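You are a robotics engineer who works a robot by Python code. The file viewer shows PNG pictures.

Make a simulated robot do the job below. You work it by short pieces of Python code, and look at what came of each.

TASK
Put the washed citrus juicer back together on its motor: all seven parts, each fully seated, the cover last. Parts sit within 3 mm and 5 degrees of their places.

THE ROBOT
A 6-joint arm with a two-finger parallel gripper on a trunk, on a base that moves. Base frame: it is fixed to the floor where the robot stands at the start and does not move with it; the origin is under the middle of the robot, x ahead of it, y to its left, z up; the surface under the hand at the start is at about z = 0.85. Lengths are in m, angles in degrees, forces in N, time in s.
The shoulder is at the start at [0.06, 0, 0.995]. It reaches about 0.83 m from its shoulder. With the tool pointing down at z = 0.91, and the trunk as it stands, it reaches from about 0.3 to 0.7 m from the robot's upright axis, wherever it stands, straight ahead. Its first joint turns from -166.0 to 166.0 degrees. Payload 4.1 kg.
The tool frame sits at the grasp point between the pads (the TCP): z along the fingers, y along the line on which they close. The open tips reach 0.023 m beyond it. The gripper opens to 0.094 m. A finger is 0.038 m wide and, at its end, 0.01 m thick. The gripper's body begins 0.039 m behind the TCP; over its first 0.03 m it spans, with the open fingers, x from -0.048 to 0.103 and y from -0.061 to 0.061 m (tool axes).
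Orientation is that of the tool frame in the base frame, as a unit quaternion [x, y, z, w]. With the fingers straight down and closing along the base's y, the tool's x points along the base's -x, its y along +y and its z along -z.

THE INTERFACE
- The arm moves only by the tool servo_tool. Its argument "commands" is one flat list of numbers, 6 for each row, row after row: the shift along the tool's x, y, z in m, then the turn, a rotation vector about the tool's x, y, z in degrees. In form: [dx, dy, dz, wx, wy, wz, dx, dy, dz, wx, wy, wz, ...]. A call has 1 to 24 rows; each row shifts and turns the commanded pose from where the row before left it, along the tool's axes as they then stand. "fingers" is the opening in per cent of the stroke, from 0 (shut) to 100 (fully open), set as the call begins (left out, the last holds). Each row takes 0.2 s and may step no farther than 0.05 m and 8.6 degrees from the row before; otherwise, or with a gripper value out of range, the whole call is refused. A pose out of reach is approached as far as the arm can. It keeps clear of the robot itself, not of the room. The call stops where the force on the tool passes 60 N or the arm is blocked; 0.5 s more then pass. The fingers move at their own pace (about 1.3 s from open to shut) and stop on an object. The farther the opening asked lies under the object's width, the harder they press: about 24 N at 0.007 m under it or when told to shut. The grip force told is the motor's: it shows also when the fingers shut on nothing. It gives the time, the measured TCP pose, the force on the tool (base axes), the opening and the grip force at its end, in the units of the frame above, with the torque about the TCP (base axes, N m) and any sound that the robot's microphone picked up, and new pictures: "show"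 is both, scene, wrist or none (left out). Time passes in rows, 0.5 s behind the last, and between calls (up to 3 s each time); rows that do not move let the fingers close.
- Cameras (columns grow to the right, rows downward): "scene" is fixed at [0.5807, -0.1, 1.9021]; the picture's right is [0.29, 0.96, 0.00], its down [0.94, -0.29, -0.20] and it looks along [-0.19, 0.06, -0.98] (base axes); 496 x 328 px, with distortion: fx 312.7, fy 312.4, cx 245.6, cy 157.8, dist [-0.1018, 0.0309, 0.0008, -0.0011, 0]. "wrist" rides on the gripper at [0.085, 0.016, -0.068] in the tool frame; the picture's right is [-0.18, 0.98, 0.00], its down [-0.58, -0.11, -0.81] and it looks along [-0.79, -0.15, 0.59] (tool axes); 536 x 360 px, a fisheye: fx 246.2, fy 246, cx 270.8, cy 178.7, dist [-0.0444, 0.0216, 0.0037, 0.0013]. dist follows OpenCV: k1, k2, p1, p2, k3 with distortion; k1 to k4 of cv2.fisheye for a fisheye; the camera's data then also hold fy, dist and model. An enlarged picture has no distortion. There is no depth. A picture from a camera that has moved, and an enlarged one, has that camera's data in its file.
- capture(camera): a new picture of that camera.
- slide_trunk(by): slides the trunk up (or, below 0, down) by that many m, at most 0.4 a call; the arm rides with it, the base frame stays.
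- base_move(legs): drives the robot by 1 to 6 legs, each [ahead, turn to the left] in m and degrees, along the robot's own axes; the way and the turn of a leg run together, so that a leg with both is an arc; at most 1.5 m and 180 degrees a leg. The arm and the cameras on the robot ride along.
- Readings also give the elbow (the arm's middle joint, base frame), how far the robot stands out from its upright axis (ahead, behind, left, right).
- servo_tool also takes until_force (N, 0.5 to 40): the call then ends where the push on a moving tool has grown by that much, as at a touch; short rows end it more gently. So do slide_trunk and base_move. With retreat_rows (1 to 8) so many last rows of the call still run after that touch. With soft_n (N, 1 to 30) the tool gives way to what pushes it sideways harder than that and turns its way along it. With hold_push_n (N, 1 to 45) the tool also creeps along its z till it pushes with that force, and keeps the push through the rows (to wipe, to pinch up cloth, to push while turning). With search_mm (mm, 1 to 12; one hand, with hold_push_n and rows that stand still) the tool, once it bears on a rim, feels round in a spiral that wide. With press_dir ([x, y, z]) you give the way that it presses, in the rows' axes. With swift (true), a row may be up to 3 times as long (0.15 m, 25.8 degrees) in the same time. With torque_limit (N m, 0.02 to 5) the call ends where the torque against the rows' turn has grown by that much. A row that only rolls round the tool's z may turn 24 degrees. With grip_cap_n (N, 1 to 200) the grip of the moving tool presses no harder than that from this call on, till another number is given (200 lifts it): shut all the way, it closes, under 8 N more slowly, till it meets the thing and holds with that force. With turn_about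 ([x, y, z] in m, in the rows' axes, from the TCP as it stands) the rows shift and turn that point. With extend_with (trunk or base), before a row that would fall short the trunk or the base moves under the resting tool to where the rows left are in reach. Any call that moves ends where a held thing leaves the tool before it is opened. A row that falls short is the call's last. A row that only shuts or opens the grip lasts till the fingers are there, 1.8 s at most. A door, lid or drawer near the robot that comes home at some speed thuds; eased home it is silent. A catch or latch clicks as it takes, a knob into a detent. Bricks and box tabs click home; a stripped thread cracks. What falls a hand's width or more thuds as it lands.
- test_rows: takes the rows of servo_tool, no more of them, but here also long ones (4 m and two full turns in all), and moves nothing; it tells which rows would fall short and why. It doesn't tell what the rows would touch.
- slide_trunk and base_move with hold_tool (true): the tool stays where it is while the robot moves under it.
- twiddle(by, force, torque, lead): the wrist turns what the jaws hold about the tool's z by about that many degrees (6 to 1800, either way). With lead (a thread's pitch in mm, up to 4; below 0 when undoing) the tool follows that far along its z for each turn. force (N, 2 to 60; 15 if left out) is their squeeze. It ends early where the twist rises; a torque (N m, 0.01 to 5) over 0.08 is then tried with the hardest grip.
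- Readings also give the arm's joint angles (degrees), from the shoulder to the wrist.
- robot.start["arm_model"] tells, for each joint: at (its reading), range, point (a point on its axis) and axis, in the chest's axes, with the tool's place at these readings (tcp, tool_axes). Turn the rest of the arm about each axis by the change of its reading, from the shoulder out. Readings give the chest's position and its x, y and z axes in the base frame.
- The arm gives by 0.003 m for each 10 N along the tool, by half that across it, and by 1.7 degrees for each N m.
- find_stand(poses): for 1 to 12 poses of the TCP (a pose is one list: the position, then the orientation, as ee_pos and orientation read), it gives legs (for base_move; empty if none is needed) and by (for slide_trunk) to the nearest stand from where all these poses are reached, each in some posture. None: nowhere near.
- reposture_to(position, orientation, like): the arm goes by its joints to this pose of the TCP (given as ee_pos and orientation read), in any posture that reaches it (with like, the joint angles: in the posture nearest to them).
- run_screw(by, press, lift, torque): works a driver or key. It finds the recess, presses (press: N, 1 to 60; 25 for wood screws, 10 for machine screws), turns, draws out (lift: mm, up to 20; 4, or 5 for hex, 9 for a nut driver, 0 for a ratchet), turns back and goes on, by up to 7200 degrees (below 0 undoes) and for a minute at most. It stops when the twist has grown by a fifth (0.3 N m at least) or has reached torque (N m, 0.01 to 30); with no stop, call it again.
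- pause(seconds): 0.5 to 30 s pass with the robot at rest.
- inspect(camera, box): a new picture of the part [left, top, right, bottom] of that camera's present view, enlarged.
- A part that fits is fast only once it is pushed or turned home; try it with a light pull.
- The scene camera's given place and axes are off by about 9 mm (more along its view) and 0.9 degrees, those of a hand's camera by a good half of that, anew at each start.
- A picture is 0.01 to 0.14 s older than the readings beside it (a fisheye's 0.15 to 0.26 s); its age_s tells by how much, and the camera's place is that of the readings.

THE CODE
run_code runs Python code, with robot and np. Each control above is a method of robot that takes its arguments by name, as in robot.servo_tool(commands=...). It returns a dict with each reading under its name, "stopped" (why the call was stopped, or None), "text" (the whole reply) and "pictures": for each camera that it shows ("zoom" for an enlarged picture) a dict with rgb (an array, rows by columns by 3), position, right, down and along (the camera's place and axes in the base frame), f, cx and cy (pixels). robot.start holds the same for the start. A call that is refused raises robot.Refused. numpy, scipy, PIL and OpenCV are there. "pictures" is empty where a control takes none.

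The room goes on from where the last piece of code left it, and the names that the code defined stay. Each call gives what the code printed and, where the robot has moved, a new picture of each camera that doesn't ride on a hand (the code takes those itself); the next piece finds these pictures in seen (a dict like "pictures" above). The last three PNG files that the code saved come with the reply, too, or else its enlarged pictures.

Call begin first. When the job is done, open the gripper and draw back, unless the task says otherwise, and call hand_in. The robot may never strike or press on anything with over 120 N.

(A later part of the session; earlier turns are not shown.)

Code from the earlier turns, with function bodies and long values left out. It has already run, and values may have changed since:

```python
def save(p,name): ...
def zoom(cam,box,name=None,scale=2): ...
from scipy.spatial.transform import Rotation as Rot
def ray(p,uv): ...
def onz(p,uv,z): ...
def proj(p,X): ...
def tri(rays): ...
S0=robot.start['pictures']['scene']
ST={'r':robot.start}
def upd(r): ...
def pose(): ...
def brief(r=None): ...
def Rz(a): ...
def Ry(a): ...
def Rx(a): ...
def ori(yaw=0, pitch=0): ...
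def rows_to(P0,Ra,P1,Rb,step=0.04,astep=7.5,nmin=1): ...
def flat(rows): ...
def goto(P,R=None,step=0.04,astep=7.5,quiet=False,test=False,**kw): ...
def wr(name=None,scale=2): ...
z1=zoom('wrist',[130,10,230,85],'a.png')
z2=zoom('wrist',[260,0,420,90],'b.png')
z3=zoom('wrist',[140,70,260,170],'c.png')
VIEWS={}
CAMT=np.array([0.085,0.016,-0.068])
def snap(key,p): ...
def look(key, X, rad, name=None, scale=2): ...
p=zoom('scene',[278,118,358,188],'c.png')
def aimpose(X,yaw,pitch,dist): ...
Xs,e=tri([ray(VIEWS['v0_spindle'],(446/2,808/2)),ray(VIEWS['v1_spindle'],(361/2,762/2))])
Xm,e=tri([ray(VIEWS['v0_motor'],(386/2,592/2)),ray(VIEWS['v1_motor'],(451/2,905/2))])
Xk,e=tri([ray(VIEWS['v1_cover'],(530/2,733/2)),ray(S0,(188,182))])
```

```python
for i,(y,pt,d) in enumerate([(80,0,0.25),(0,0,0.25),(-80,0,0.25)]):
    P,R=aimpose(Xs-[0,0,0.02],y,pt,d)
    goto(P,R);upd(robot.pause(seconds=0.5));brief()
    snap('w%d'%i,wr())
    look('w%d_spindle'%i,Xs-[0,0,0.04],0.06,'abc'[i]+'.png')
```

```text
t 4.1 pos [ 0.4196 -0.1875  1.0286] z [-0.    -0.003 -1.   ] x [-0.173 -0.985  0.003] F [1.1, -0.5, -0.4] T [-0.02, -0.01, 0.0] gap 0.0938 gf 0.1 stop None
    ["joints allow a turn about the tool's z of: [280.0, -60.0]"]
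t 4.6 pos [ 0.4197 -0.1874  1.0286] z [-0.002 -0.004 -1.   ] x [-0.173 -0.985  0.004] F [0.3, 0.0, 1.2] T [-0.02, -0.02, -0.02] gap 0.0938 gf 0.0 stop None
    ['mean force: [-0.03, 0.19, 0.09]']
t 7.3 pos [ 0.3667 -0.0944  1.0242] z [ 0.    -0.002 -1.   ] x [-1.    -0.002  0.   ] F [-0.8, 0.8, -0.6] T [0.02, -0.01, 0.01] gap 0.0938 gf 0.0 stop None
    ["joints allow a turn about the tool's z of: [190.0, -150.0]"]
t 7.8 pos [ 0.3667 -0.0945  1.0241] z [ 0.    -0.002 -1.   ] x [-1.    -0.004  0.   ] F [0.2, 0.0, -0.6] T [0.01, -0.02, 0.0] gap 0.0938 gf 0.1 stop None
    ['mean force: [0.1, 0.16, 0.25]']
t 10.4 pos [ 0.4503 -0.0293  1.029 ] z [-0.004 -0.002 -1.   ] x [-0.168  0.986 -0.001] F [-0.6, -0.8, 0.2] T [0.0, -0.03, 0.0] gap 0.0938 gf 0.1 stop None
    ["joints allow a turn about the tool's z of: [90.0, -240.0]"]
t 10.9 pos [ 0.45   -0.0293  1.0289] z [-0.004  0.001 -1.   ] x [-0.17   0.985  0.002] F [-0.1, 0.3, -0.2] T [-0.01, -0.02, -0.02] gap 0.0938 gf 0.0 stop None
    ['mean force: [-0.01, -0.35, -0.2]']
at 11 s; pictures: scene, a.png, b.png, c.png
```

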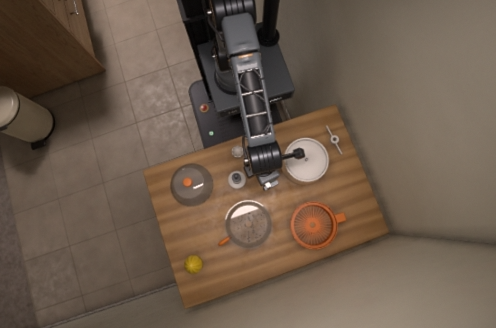

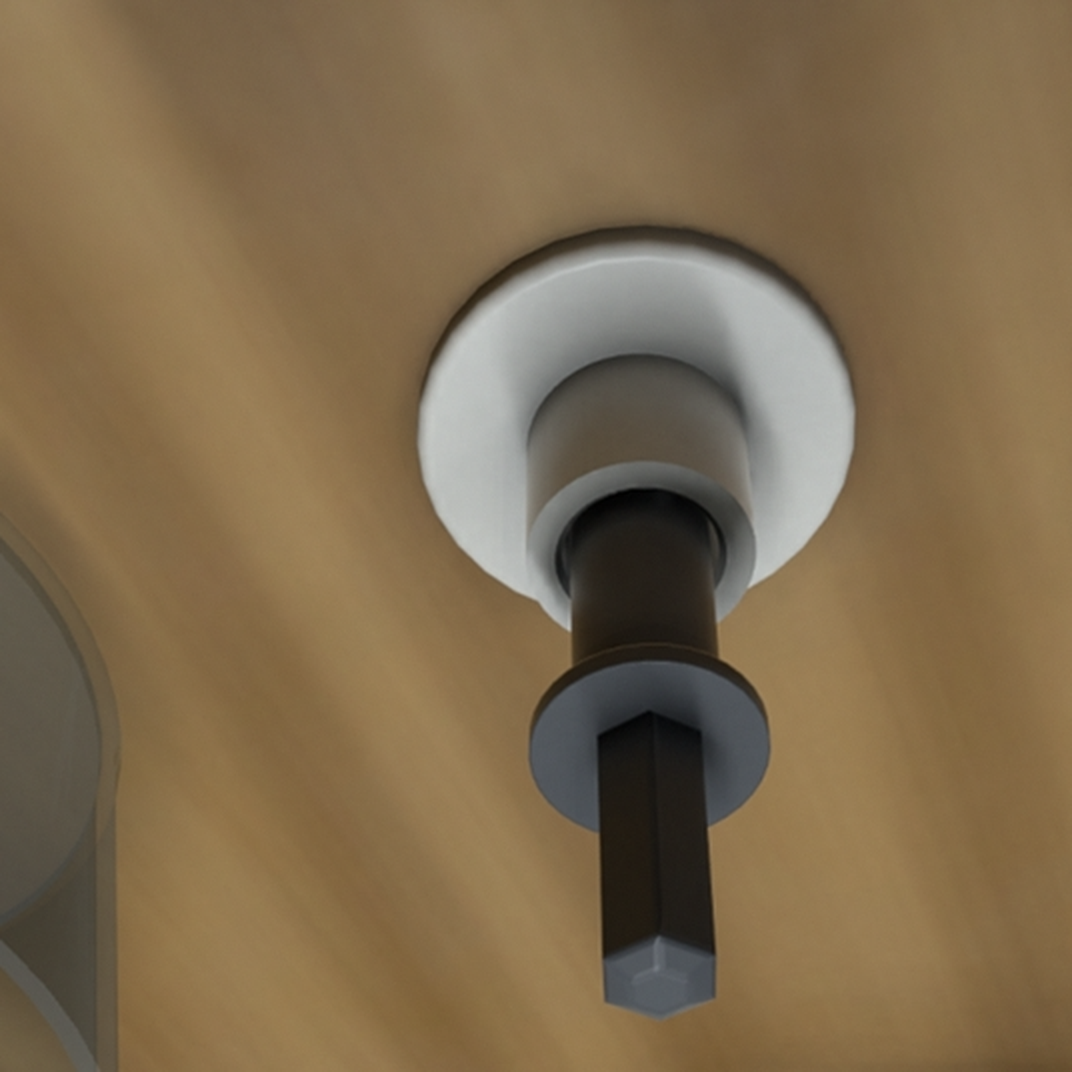

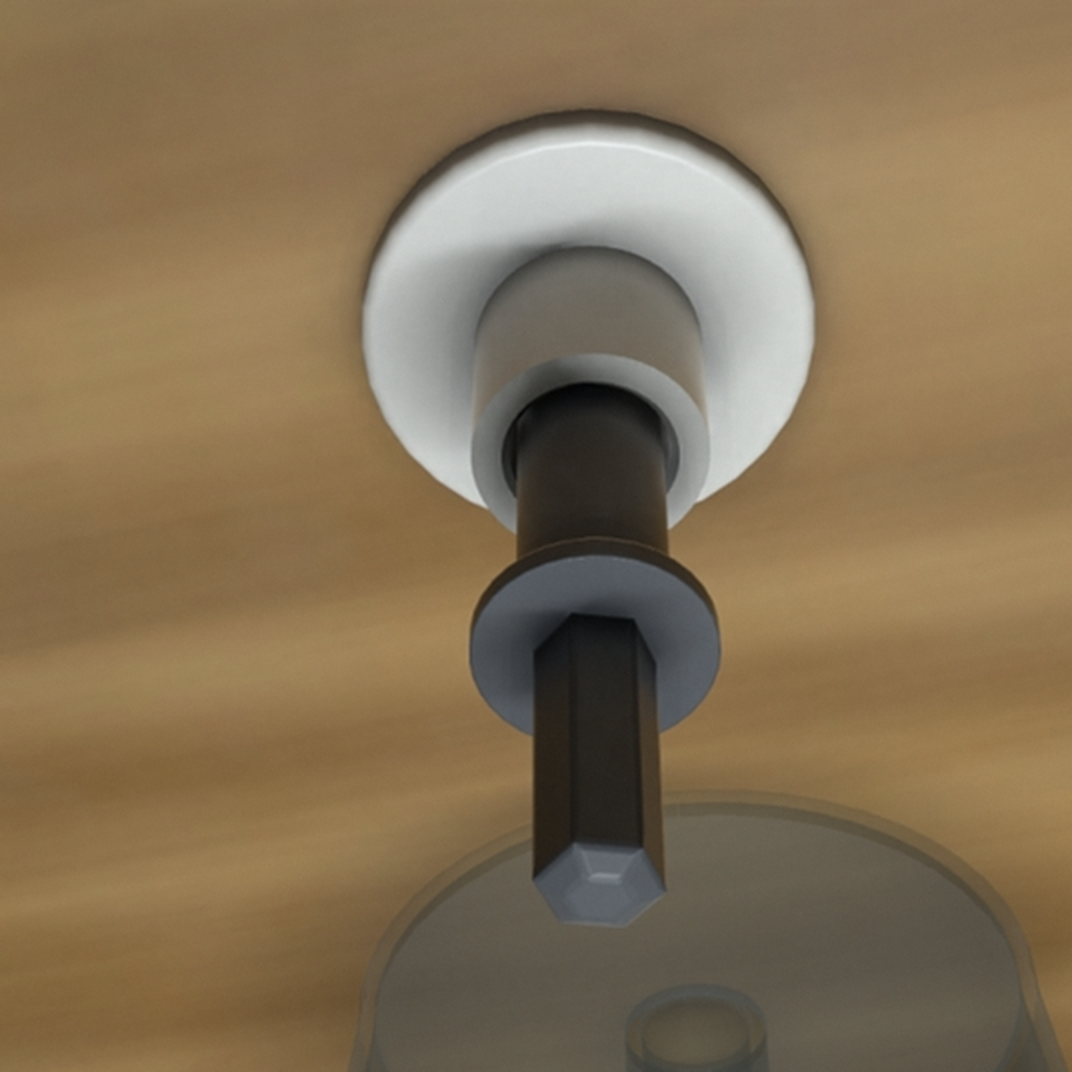

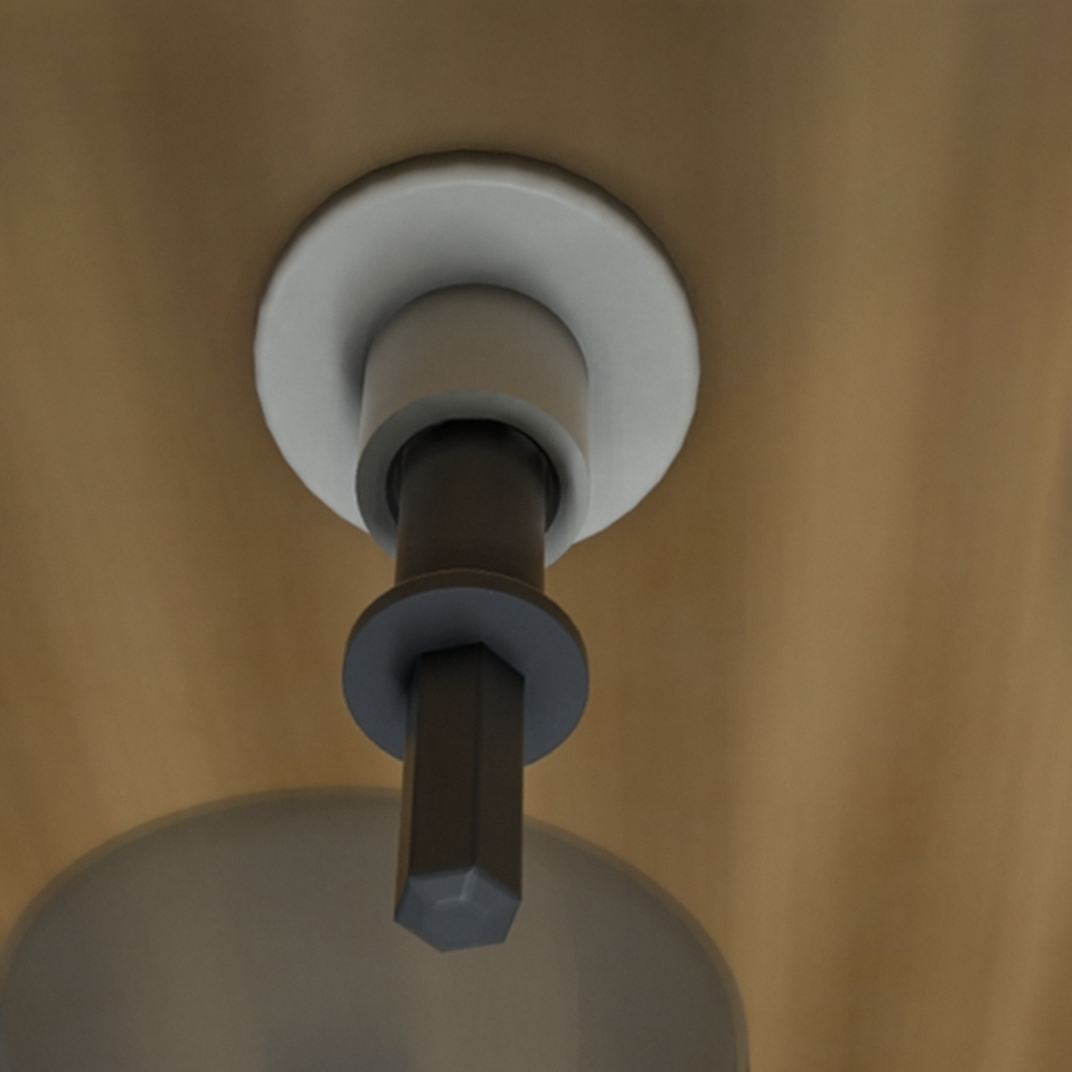

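```python
def settle():
    upd(robot.pause(seconds=0.5))
for i,(y,pt,d) in enumerate([(-45,0,0.25),(20,0,0.25),(100,0,0.25)]):
    P,R=aimpose(Xm,y,pt,d)
    goto(P,R,quiet=True);settle();brief()
    snap('m%d'%i,wr())
    look('m%d_motor'%i,Xm-[0,0,0.01],0.10,'abc'[i]+'.png')
    look('m%d_stub'%i,Xm,0.02)
```

```text
t 13.0 pos [0.4161 0.1973 1.0251] z [ 0.008  0.003 -1.   ] x [-0.707  0.707 -0.003] F [0.4, 0.8, -0.8] T [0.02, 0.0, 0.02] gap 0.0938 gf 0.0 stop None
    ['mean force: [-0.25, -0.13, 0.13]']
t 15.7 pos [0.3791 0.1201 1.0242] z [-0.004 -0.001 -1.   ] x [-0.939 -0.344  0.004] F [0.5, 0.0, -0.3] T [0.0, 0.01, 0.0] gap 0.0938 gf 0.1 stop None
    ['mean force: [-0.25, -0.05, 0.0]']
t 18.8 pos [0.4598 0.0479 1.0226] z [-0.003 -0.    -1.   ] x [ 0.17  -0.985 -0.   ] F [-0.1, 0.5, 0.0] T [0.0, -0.02, 0.01] gap 0.0938 gf 0.0 stop None
    ['mean force: [0.03, -0.06, -0.27]']
at 19 s; pictures: scene, a.png, b.png, c.png
```

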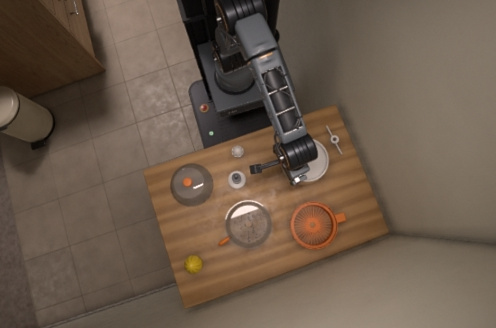

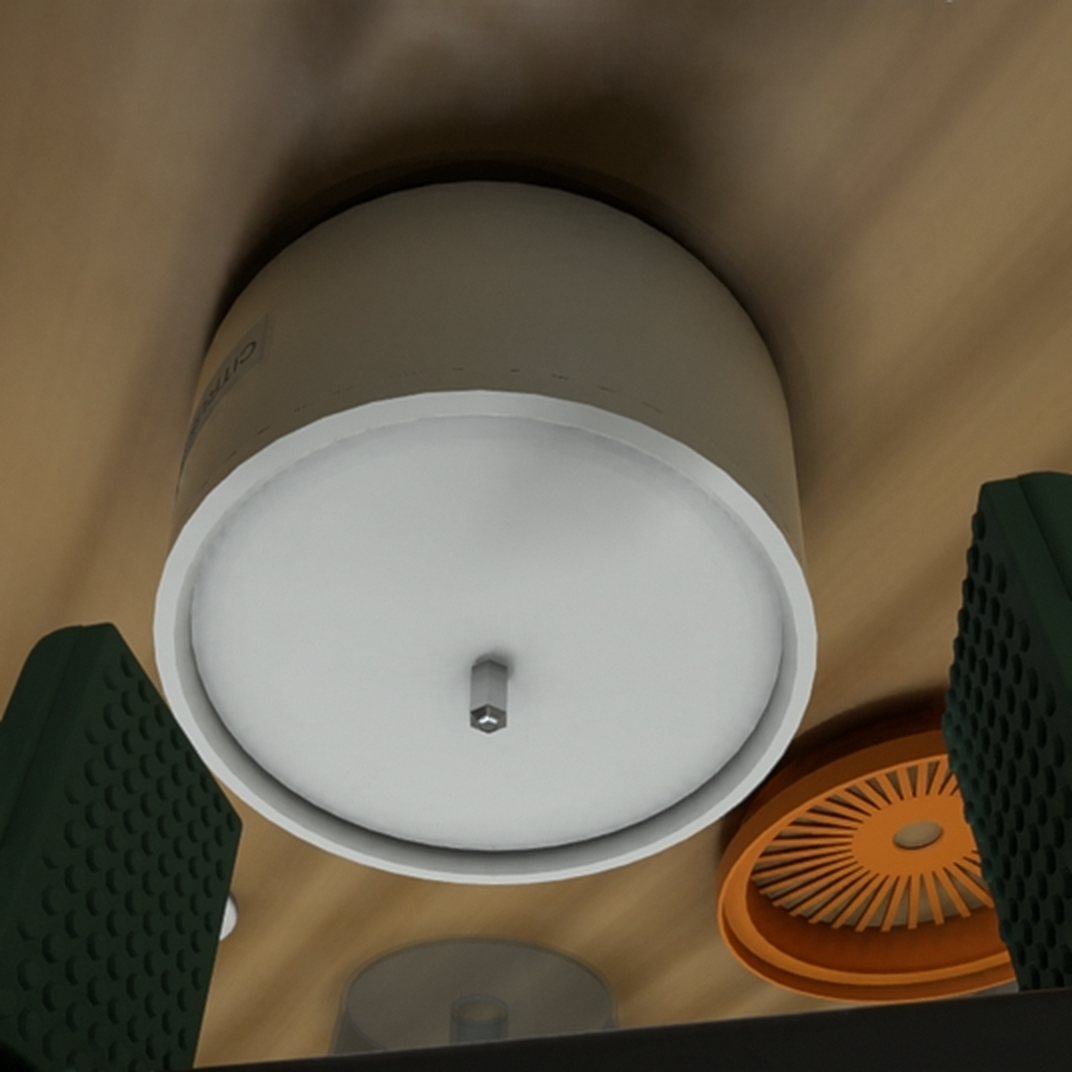

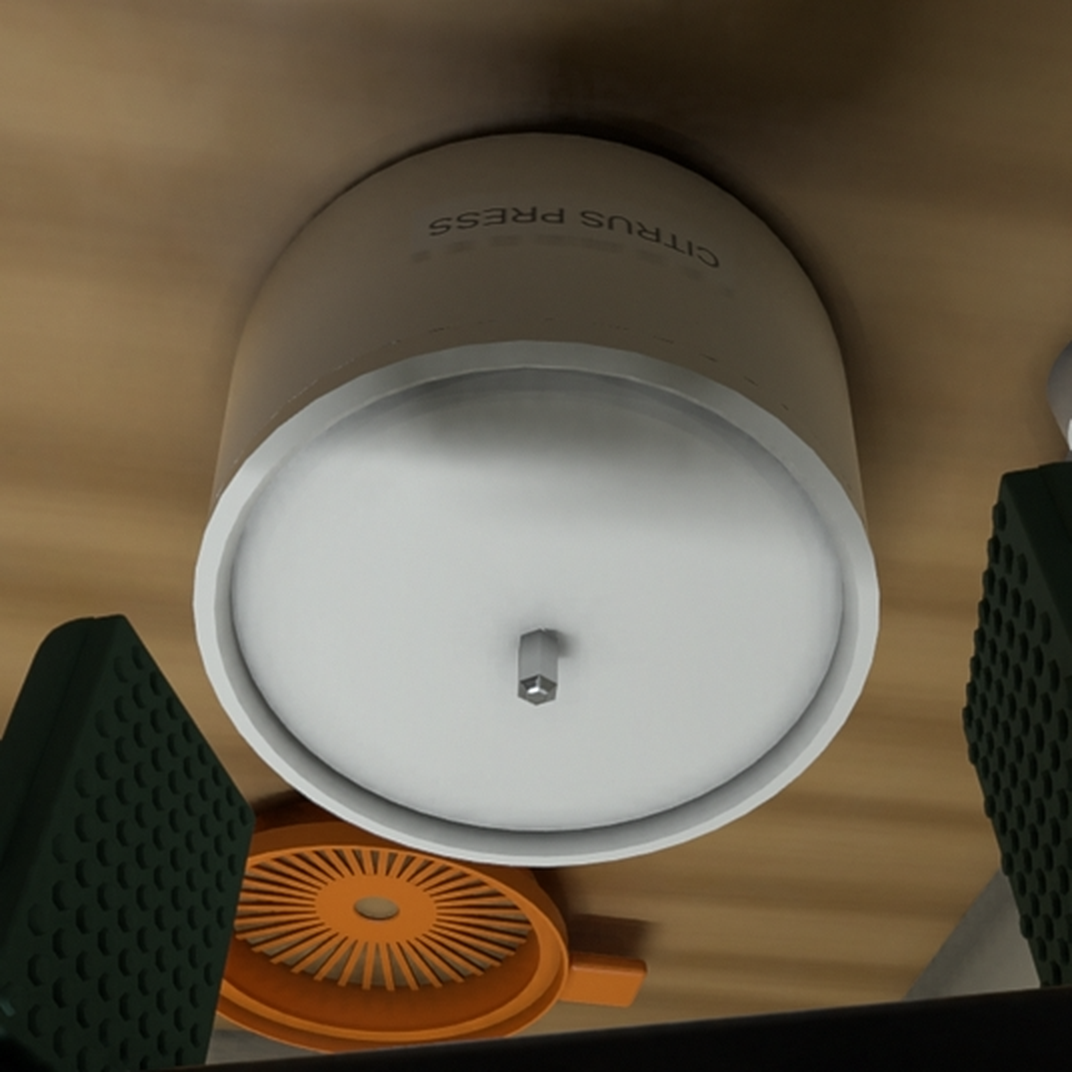

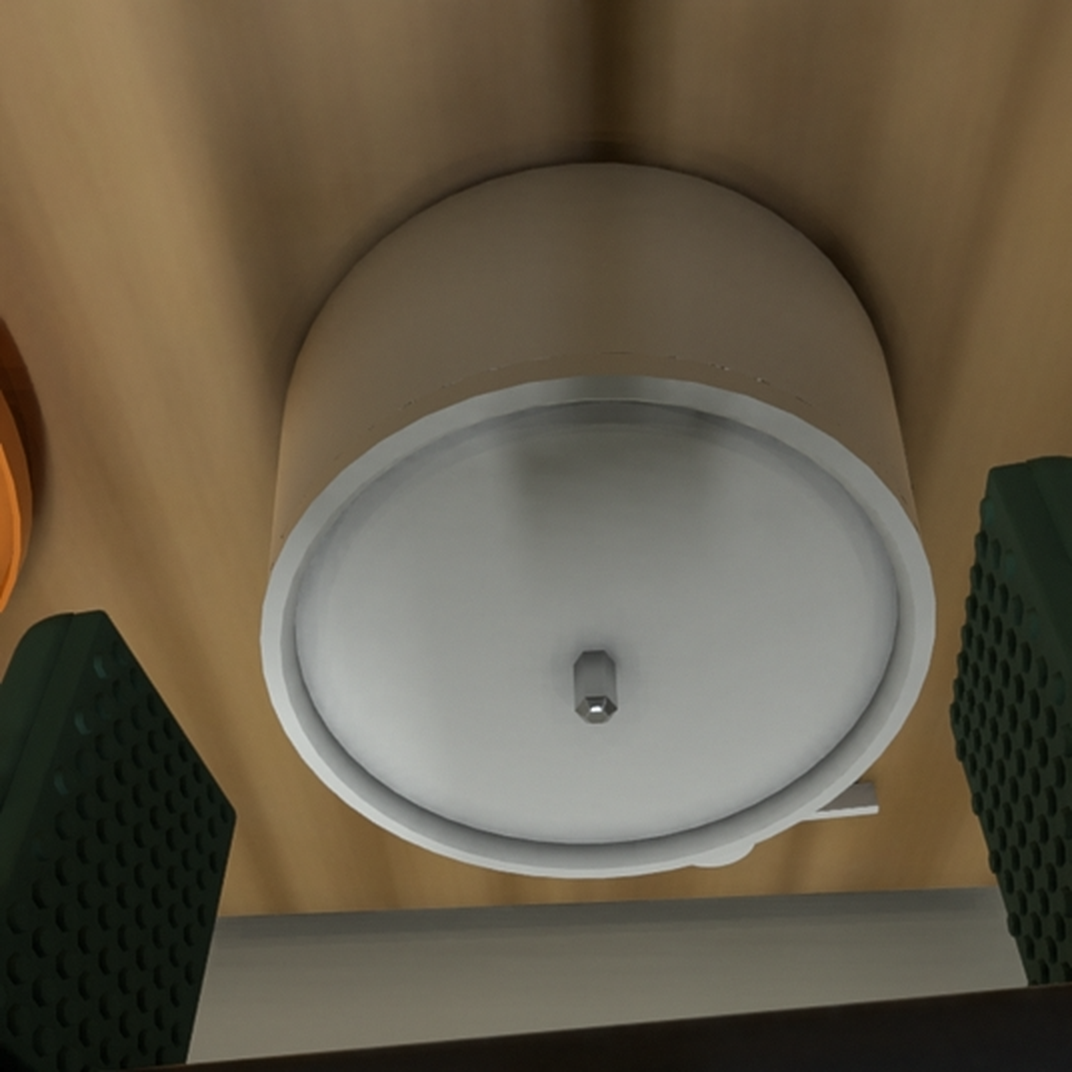

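```python
Xst=np.array([0.67,0.095,0.86])
for i,(y,pt,d) in enumerate([(70,0,0.26),(0,0,0.26),(-40,0,0.26)]):
    P,R=aimpose(Xst,y,pt,d);P[2]=max(P[2],1.0)
    goto(P,R,quiet=True);settle();brief()
    snap('s%d'%i,wr())
    look('s%d_str'%i,Xst,0.11,'abc'[i]+'.png')
    look('s%d_hole'%i,Xst,0.03)
```

```text
t 20.7 pos [0.6233 0.0205 1.0003] z [-0.    -0.003 -1.   ] x [-0.339 -0.941  0.003] F [0.5, -1.0, -0.5] T [-0.01, -0.03, -0.01] gap 0.0938 gf 0.0 stop None
    ['mean force: [0.0, 0.14, -0.02]']
t 23.6 pos [0.5831 0.1121 1.0014] z [ 0.  0. -1.] x [-1.     0.002  0.   ] F [0.3, 0.0, 0.1] T [-0.02, -0.01, -0.01] gap 0.0938 gf 0.1 stop None
    ['mean force: [-0.32, 0.23, -0.03]']
t 25.6 pos [0.6142 0.1634 1.0001] z [-0.001  0.003 -1.   ] x [-0.767  0.641  0.003] F [0.2, 0.2, -0.2] T [0.0, 0.05, 0.05] gap 0.0938 gf 0.0 stop None
    ['mean force: [0.33, -0.22, -0.12]']
at 26 s; pictures: scene, a.png, b.png, c.png
```

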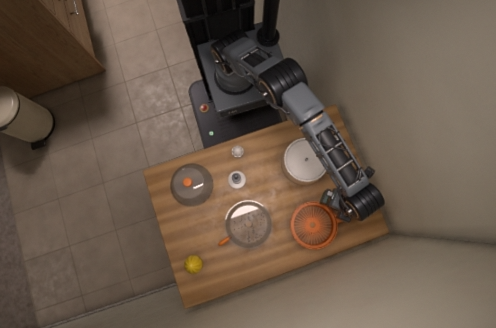

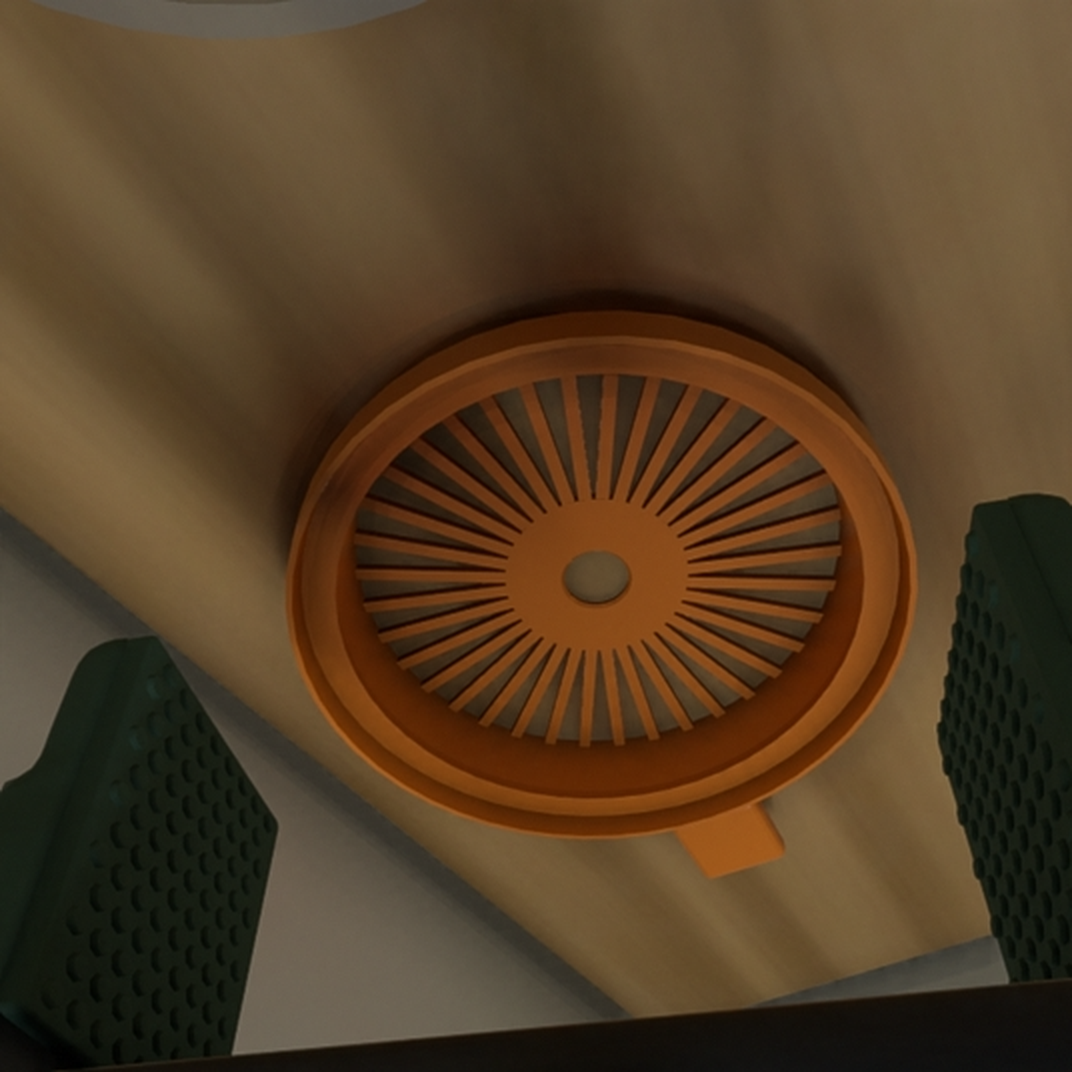

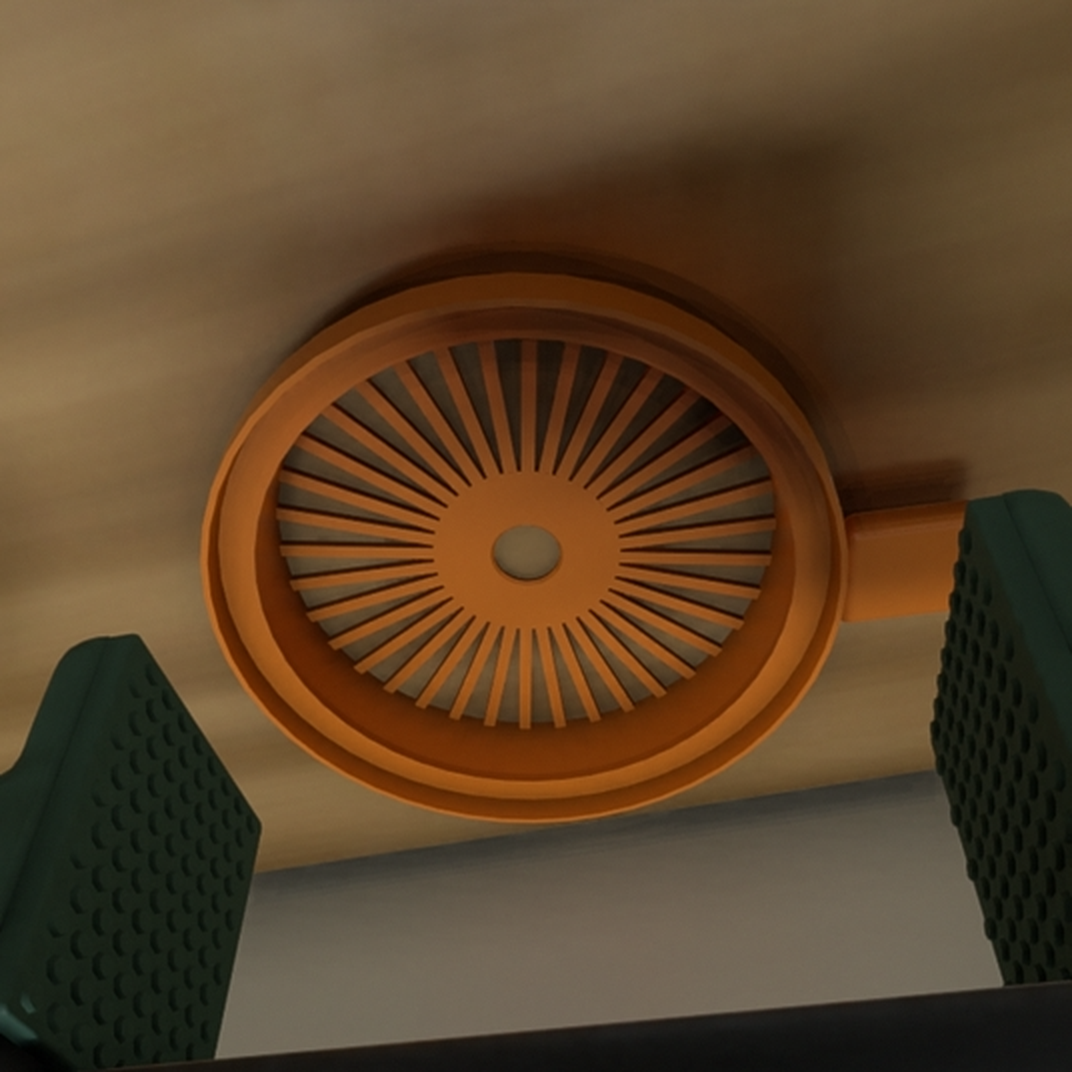

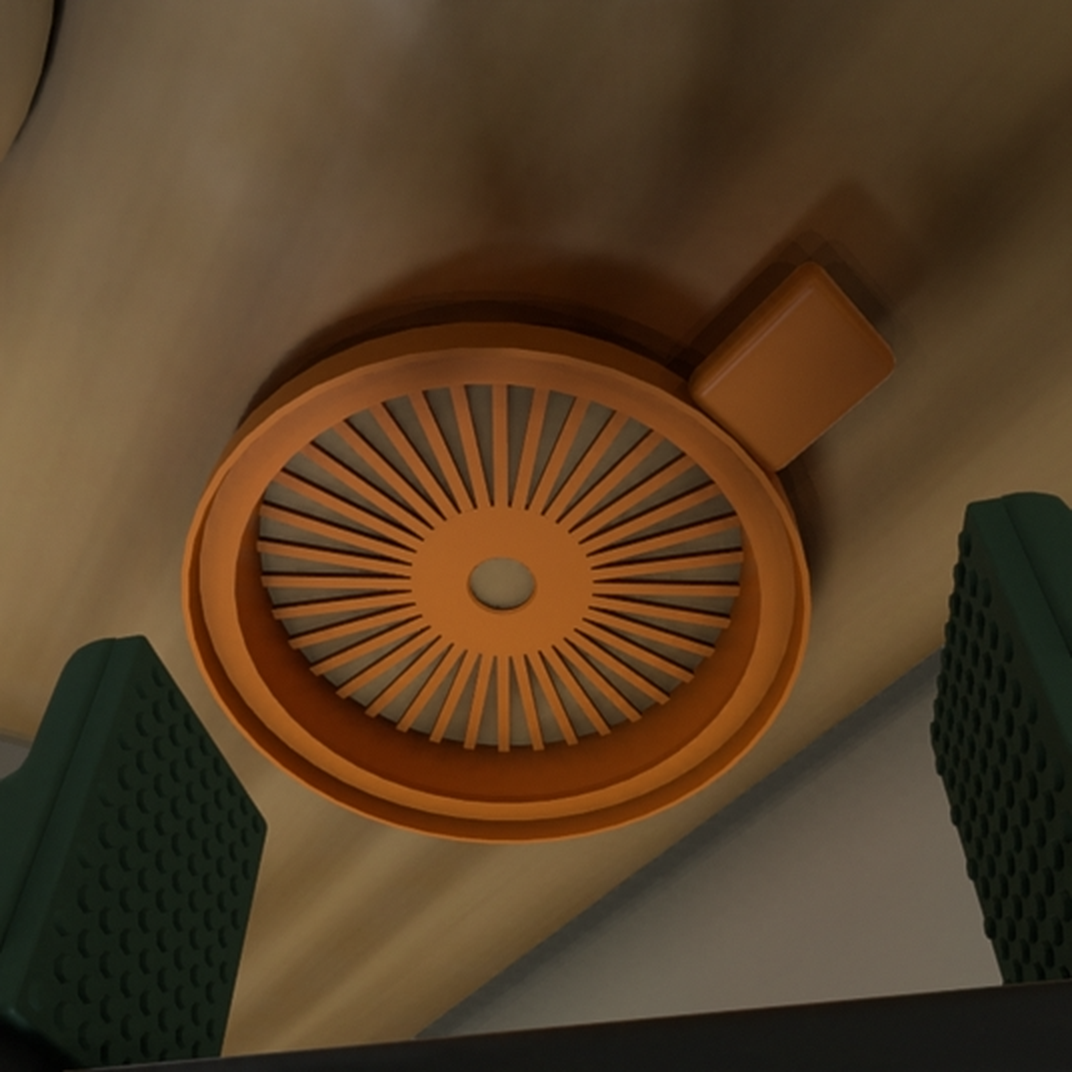

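```python
Xj=np.array([0.598,-0.118,0.89])
goto([0.56,0.05,1.06],ori(-40,0),quiet=True)
for i,(y,pt,d) in enumerate([(-80,0,0.28),(-10,0,0.28),(70,0,0.28)]):
    P,R=aimpose(Xj,y,pt,d);P[2]=max(P[2],1.02)
    goto(P,R,quiet=True);settle();brief()
    snap('j%d'%i,wr())
    look('j%d_jug'%i,Xj,0.12,'abc'[i]+'.png')
    look('j%d_tube'%i,Xj-[0,0,0.02],0.04)
```

```text
t 28.9 pos [ 0.5994 -0.0161  1.0319] z [ 0.002 -0.004 -1.   ] x [-0.172  0.985 -0.004] F [0.6, 0.1, -0.6] T [0.02, -0.01, -0.01] gap 0.0938 gf 0.0 stop None
    ['mean force: [-0.06, 0.14, 0.03]']
t 31.9 pos [ 0.5021 -0.0826  1.0275] z [ 0.  0. -1.] x [-0.985  0.173  0.   ] F [0.2, 0.3, 0.1] T [-0.01, 0.02, 0.01] gap 0.0938 gf 0.1 stop None
    ['mean force: [-0.06, -0.13, -0.6]']
t 35.0 pos [ 0.5474 -0.2058  1.028 ] z [-0.002  0.003 -1.   ] x [-0.345 -0.938 -0.002] F [-0.6, 0.5, 0.4] T [-0.02, -0.01, -0.02] gap 0.0938 gf 0.1 stop None
    ['mean force: [-0.1, -0.47, -0.2]']
at 35 s; pictures: scene, a.png, b.png, c.png
```

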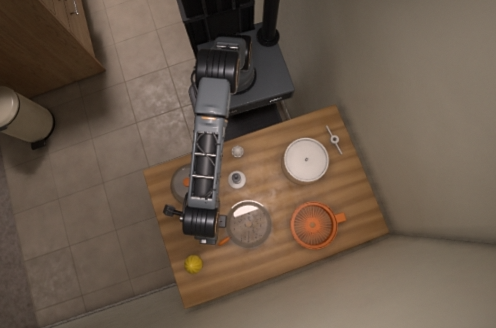

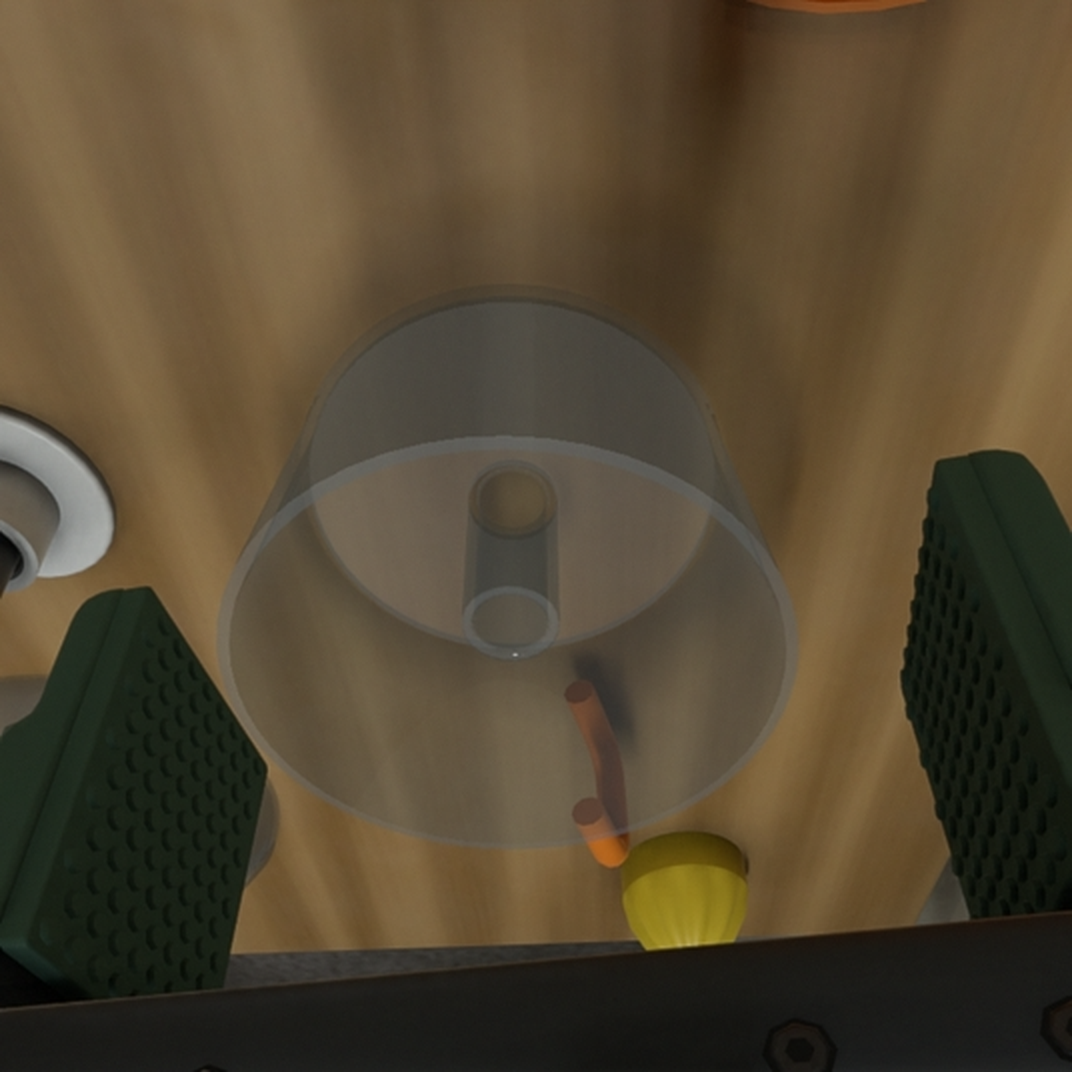

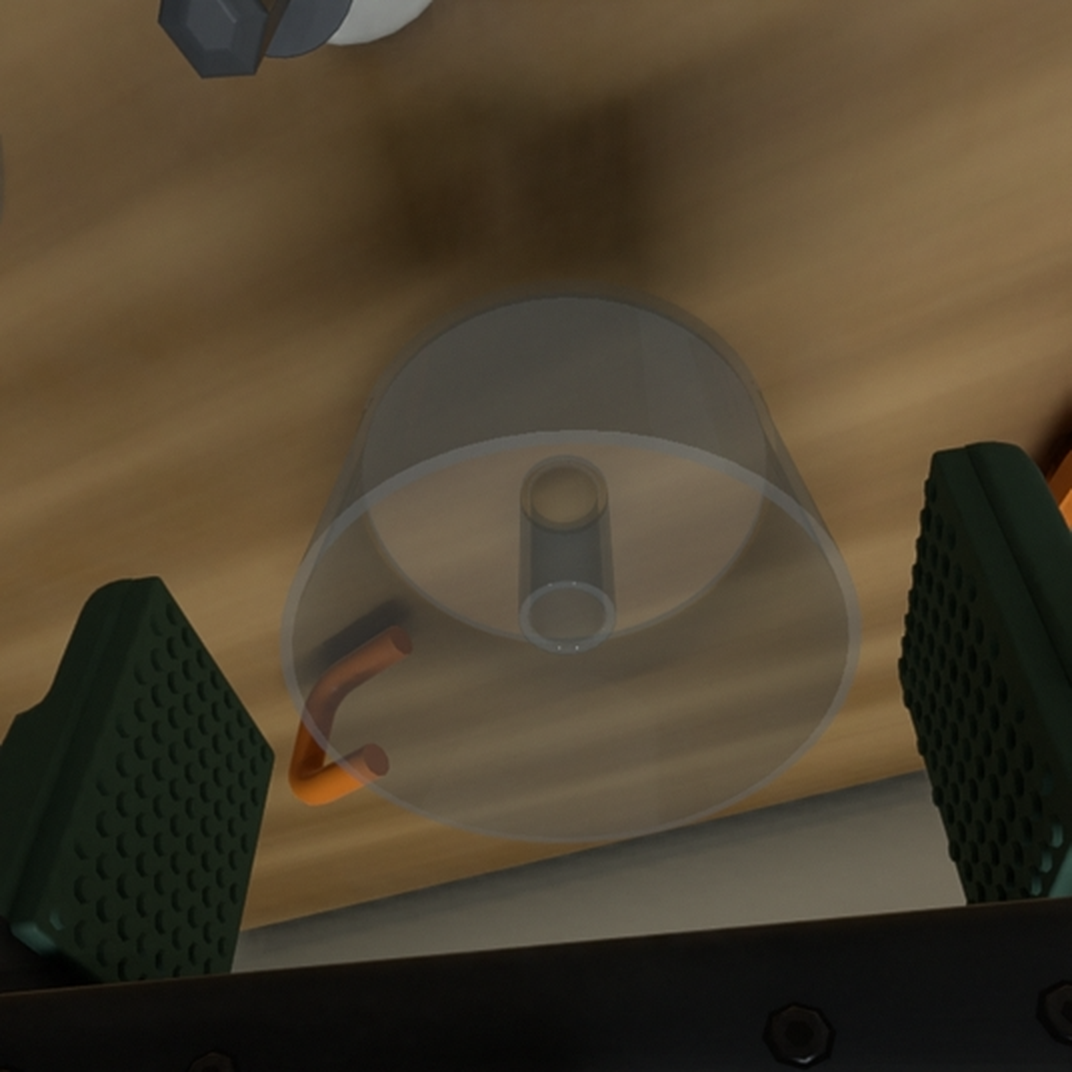

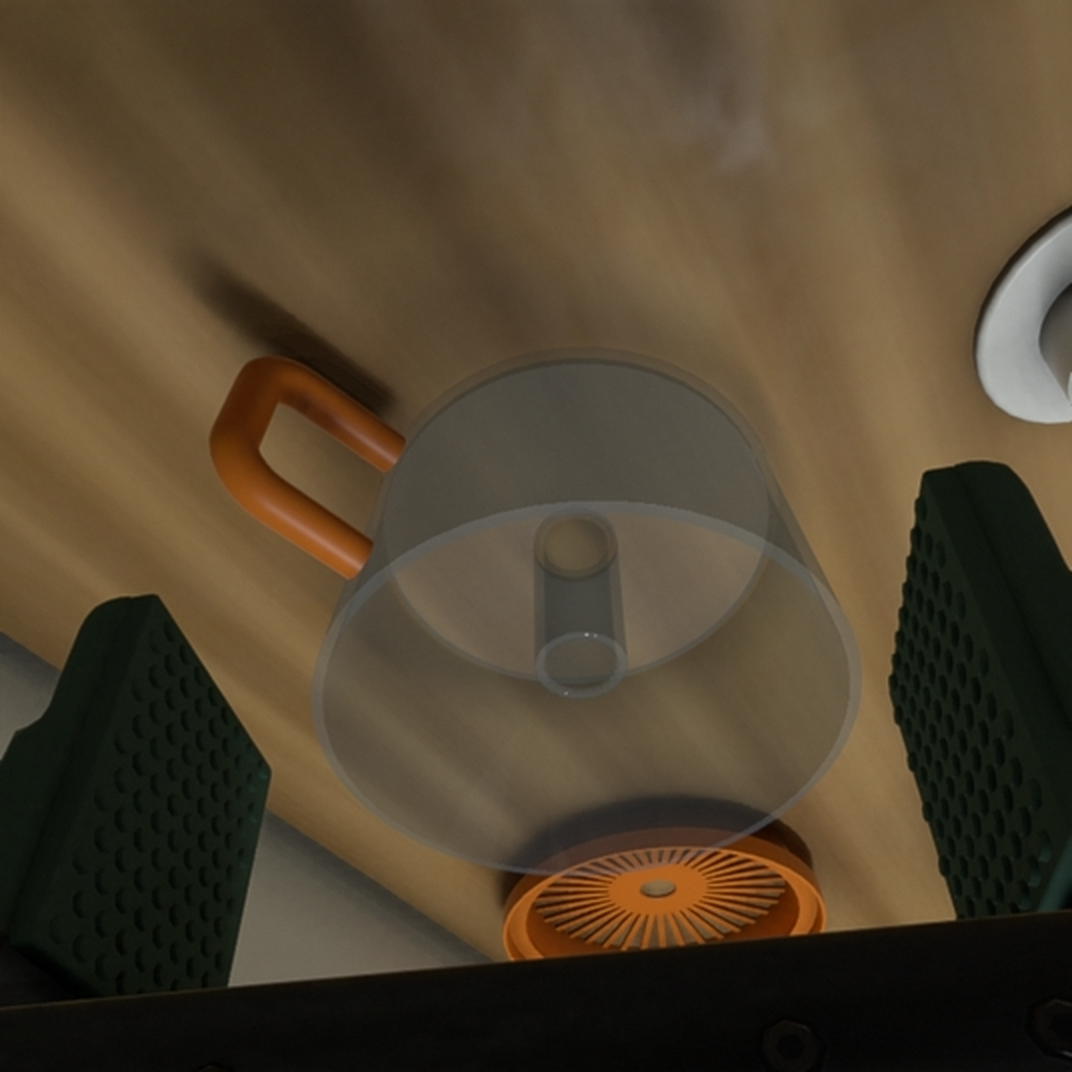

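```python
from scipy.optimize import least_squares
CAL={'t':np.zeros(3),'w':np.zeros(3)}
def corr(p,t=None,w=None):
    # camera data corrected for the mounting error (t,w in camera axes)
    t=CAL['t'] if t is None else t;w=CAL['w'] if w is None else w
    C=np.stack([p['right'],p['down'],p['along']],1)
    u,_,vt=np.linalg.svd(C);C=u@vt
    C2=C@Rot.from_rotvec(w).as_matrix()
    q=dict(p);q['position']=np.array(p['position'])+C@t;q['right'],q['down'],q['along']=C2[:,0],C2[:,1],C2[:,2]
    return q
def px(u,v): return ((u+.5)/2-.5,(v+.5)/2-.5)
OBS={'sp':{'v0_spindle':(446,808),'v1_spindle':(361,762),'w0_spindle':(659,988),'w1_spindle':(600,896),'w2_spindle':(457,920),'v1_jug':(375,121),'v0_jug':(166,108)},
'stub':{'v0_motor':(386,592),'v1_motor':(451,905),'m0_motor':(488,722),'m1_motor':(537,692),'m2_motor':(596,712)},
'hole':{'s0_str':(597,579),'s1_str':(527,553),'s2_str':(502,584),'j2_jug':(657,888),'m1_motor':(377,908),'m0_motor':(917,835)},
'tube':{'j0_jug':(511,623),'j1_jug':(567,617),'j2_jug':(581,664),'v1_jug':(421,561),'v0_jug':(608,654)}}
names=list(OBS)
X0=[tri([ray(VIEWS[k],px(*uv)) for k,uv in OBS[n].items()])[0] for n in names]
def res(x,pr=False):
    out=[]
    for i,n in enumerate(names):
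        X=x[6+3*i:9+3*i]
        for k,uv in OBS[n].items():
            q=corr(VIEWS[k],x[:3],x[3:6]);e=(proj(q,X)[0]-px(*uv))/q['f']*np.linalg.norm(X-q['position'])*1000
            out+=list(e/0.6)
            if pr: print(n,k,e.round(2))
    return np.r_[out,x[:3]/0.004,x[3:6]/0.007]
s=least_squares(res,np.r_[np.zeros(6),np.ravel(X0)]);res(s.x,True)
cov=np.linalg.inv(s.jac.T@s.jac);sd=np.sqrt(np.diag(cov))
print(s.x[:3],np.degrees(s.x[3:6]),sd[:3],np.degrees(sd[3:6]))
for i,n in enumerate(names): print(n,X0[i],s.x[6+3*i:9+3*i],sd[6+3*i:9+3*i])
CAL['t']=s.x[:3];CAL['w']=s.x[3:6]
```

```text
sp v0_spindle [-1.6   1.79]
sp v1_spindle [3.32 0.25]
sp w0_spindle [-0.21 -3.07]
sp w1_spindle [-1.56 -0.81]
sp w2_spindle [-0.68 -0.24]
sp v1_jug [3.48 0.21]
sp v0_jug [-1.2   0.58]
stub v0_motor [-2.95  0.88]
stub v1_motor [2.35 2.84]
stub m0_motor [ 0.05 -2.13]
stub m1_motor [ 0.55 -2.08]
stub m2_motor [ 1.38 -0.85]
hole s0_str [0.53 2.41]
hole s1_str [0.81 2.78]
hole s2_str [-1.31  0.34]
hole j2_jug [-0.82 -0.15]
hole m1_motor [-0.44 -1.31]
hole m0_motor [-1.96 -2.33]
tube j0_jug [0.3  0.22]
tube j1_jug [-0.9   0.02]
tube j2_jug [-0.74 -0.91]
tube v1_jug [3.38 0.85]
tube v0_jug [-1.45 -0.76]
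[-0.0038  0.0188 -0.0272] [-0.1753  0.6289  0.1919] [0.0005 0.0019 0.0013] [0.1165 0.0812 0.0815]
sp [ 0.4406 -0.1048  0.9471] [ 0.4382 -0.1052  0.9714] [0.0003 0.0003 0.0023]
stub [0.4509 0.125  0.9299] [0.4478 0.127  0.9539] [0.0004 0.0004 0.0022]
hole [0.655  0.0932 0.8512] [0.6537 0.0941 0.8754] [0.0003 0.0003 0.0022]
tube [ 0.5906 -0.1092  0.9019] [ 0.5902 -0.1088  0.9252] [0.0004 0.0004 0.0023]
at 35 s; pictures: none, as the robot has not moved
```

```python
CAL['t']=np.zeros(3);CAL['w']=np.zeros(3)
for k,p in VIEWS.items():
    if 'P' in p and ('_' in k) and k.split('_')[1] in('spindle','motor','str','jug'):
        C=np.stack([p['right'],p['down'],p['along']],1)
        print(k,p['R'].T@(p['position']-p['P']),np.degrees(Rot.from_matrix(p['R'].T@C).as_rotvec()).round(2),p['f'],p['cx'],p['cy'],p['age_s'])
for i,n in enumerate(names):
    print(n,[ (k,(proj(VIEWS[k],X0[i])[0]-px(*uv))/VIEWS[k]['f']*np.linalg.norm(X0[i]-VIEWS[k]['position'])*1000//0.1/10) for k,uv in OBS[n].items()])
print(ST['r']['text'])
```

```text
v0_spindle [ 0.0849  0.0172 -0.0674] [-38.67 -46.66  92.39] 828.3 682.8 846.0 0.236
v0_motor [ 0.0849  0.0172 -0.0674] [-38.67 -46.66  92.39] 548.1 30.1 675.0 0.236
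v0_jug [ 0.0849  0.0172 -0.0674] [-38.67 -46.66  92.39] 883.9 574.7 522.6 0.236
v1_spindle [ 0.084   0.0178 -0.0683] [-38.62 -46.65  92.42] 1064.7 76.9 639.1 0.24
v1_jug [ 0.084   0.0178 -0.0683] [-38.62 -46.65  92.42] 868.6 103.4 270.9 0.24
v1_motor [ 0.084   0.0178 -0.0683] [-38.62 -46.65  92.42] 255.6 -12.4 548.0 0.24
w0_spindle [ 0.084   0.0165 -0.0676] [-38.9  -46.79  92.42] 1061.3 274.4 568.9 0.218
w1_spindle [ 0.085   0.0155 -0.0685] [-38.94 -46.65  92.49] 1050.2 274.3 551.6 0.227
w2_spindle [ 0.0847  0.0176 -0.0674] [-38.89 -46.87  92.39] 1050.2 274.3 568.5 0.235
m0_motor [ 0.0853  0.0153 -0.0676] [-38.82 -47.02  92.35] 544.0 270.4 437.3 0.241
m1_motor [ 0.0844  0.0161 -0.069 ] [-38.84 -46.78  92.31] 549.9 278.4 434.5 0.215
m2_motor [ 0.0842  0.0162 -0.0711] [-38.8  -46.75  92.22] 554.5 270.4 433.4 0.223
s0_str [ 0.0845  0.0172 -0.0678] [-38.69 -46.75  92.24] 512.1 279.6 436.5 0.228
s1_str [ 0.0857  0.0166 -0.0682] [-38.77 -46.73  92.3 ] 519.7 273.4 437.2 0.236
s2_str [ 0.0851  0.017  -0.0679] [-38.89 -46.83  92.36] 515.4 275.0 436.9 0.225
j0_jug [ 0.087   0.0161 -0.0676] [-38.85 -46.84  92.34] 491.8 268.8 407.1 0.234
j1_jug [ 0.085   0.0166 -0.0684] [-38.84 -46.73  92.38] 484.6 270.3 400.4 0.225
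j2_jug [ 0.0829  0.0159 -0.0685] [-38.78 -46.73  92.32] 479.7 267.3 408.1 0.234
sp [('v0_spindle', array([-7.2, -3.1])), ('v1_spindle', array([5.3, 2.9])), ('w0_spindle', array([-3. , -3.3])), ('w1_spindle', array([-1.8, -0.7])), ('w2_spindle', array([ 0. , -2.1])), ('v1_jug', array([5.5, 2.9])), ('v0_jug', array([-6.9, -4.3]))]
stub [('v0_motor', array([-1.3, -5.2])), ('v1_motor', array([14.3,  6.4])), ('m0_motor', array([-0.3, -1.5])), ('m1_motor', array([-3.4, -2.1])), ('m2_motor', array([-2.2, -3.9]))]
hole [('s0_str', array([-1.1, -1.4])), ('s1_str', array([-0.7,  0. ])), ('s2_str', array([-2.1, -2.1])), ('j2_jug', array([0.6, 1.7])), ('m1_motor', array([-2.4,  0.1])), ('m0_motor', array([ 4. , -1.1]))]
tube [('j0_jug', array([-0.4, -1.4])), ('j1_jug', array([-1.6, -1.4])), ('j2_jug', array([-1.3, -2.4])), ('v1_jug', array([5.9, 5.4])), ('v0_jug', array([-4.4, -2.3]))]
clock: 35.0
ee_pos: [0.5474, -0.2058, 1.028]
orientation: [-0.572, 0.82, 0.002, 0.0]
ft_force: [-0.6, 0.5, 0.4]
mean force: [-0.1, -0.47, -0.2]
torque: [-0.02, -0.01, -0.02]
finger_gap: 0.0938
gripper_force: 0.1
joint angles: [22.8, 31.2, 0.0, 71.4, 0.1, 77.6, -92.6]
elbow: [0.2372, -0.0755, 1.2436]
trunk travel left (down, up): [-0.425, 0.165]
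robot x, y, heading: [0.0056, -0.0005, 0.1]
stands out: [0.612, 0.255, 0.268, 0.31]
chest position: [0.0005, -0.0004, 0.9934]
chest axes: [[1.0, 0.0, 0.0], [0.0, 1.0, 0.0], [0.0, 0.0, 1.0]]
at 35 s; pictures: none, as the robot has not moved
```

```python
for uv,k,uz in [((894,215),'v1_motor',(451,905)),((588,240),'v1_spindle',(361,762)),((600,358),'v1_jug',(421,561)),((357,234),'v1_cover',(530,733))]:
    a=ray(VIEWS['v1'],px(*uv))[1];b=ray(VIEWS[k],px(*uz))[1]
    print(k,a,b,np.degrees(np.arccos(a@b)),proj(VIEWS['v1'],VIEWS[k]['position']+b)*2+.5)
def res2(x,pr=False):
    out=[]
    for i,n in enumerate(names):
        X=x[7+3*i:10+3*i]
        for k,uv in OBS[n].items():
            q=corr(VIEWS[k],x[:3],x[3:6]);q['f']=q['f']*(1+x[6]);e=(proj(q,X)[0]-px(*uv))/q['f']*np.linalg.norm(X-q['position'])*1000
            out+=list(e/0.6)
            if pr: print(n,k,e.round(2))
    return np.r_[out,x[:3]/0.004,x[3:6]/0.007]
s=least_squares(res2,np.r_[np.zeros(7),np.ravel(X0)]);res2(s.x,True);print(s.x[:3],np.degrees(s.x[3:6]),s.x[6],s.x[7:].reshape(-1,3))
```

```text
v1_motor [ 0.409   0.5679 -0.7143] [ 0.41    0.5691 -0.7127] 0.13341799956199996 [[894.8333 215.867 ]]
v1_spindle [ 0.5014 -0.0271 -0.8648] [ 0.5042 -0.026  -0.8632] 0.1889602854399896 [[588.7468 241.4191]]
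v1_jug [ 0.6934 -0.0332 -0.7198] [ 0.7013 -0.0296 -0.7123] 0.6590282288378685 [[602.3521 363.1173]]
v1_cover [ 0.3647 -0.4663 -0.806 ] [ 0.3664 -0.4671 -0.8047] 0.12767698690500423 [[356.7772 235.0575]]
sp v0_spindle [-1.8   1.74]
sp v1_spindle [3.42 0.24]
sp w0_spindle [-0.34 -3.09]
sp w1_spindle [-1.36 -0.77]
sp w2_spindle [-0.37 -0.42]
sp v1_jug [3.58 0.2 ]
sp v0_jug [-1.39  0.51]
stub v0_motor [-2.89  0.58]
stub v1_motor [2.58 2.85]
stub m0_motor [ 0.25 -1.99]
stub m1_motor [ 0.25 -2.07]
stub m2_motor [ 1.14 -1.21]
hole s0_str [0.73 2.62]
hole s1_str [0.97 2.81]
hole s2_str [-1.25  0.37]
hole j2_jug [-1.36 -0.3 ]
hole m1_motor [ 0.37 -1.21]
hole m0_motor [-2.91 -2.03]
tube j0_jug [0.09 0.39]
tube j1_jug [-1.05 -0.1 ]
tube j2_jug [-0.49 -1.02]
tube v1_jug [2.73 0.45]
tube v0_jug [-0.55 -0.06]
[-0.0039  0.0197 -0.0198] [-0.235   0.6444  0.2019] -0.028412452837003936 [[ 0.4385 -0.1051  0.9729]
 [ 0.4483  0.1267  0.9554]
 [ 0.6537  0.0942  0.8775]
 [ 0.5899 -0.109   0.927 ]]
at 35 s; pictures: none, as the robot has not moved
```

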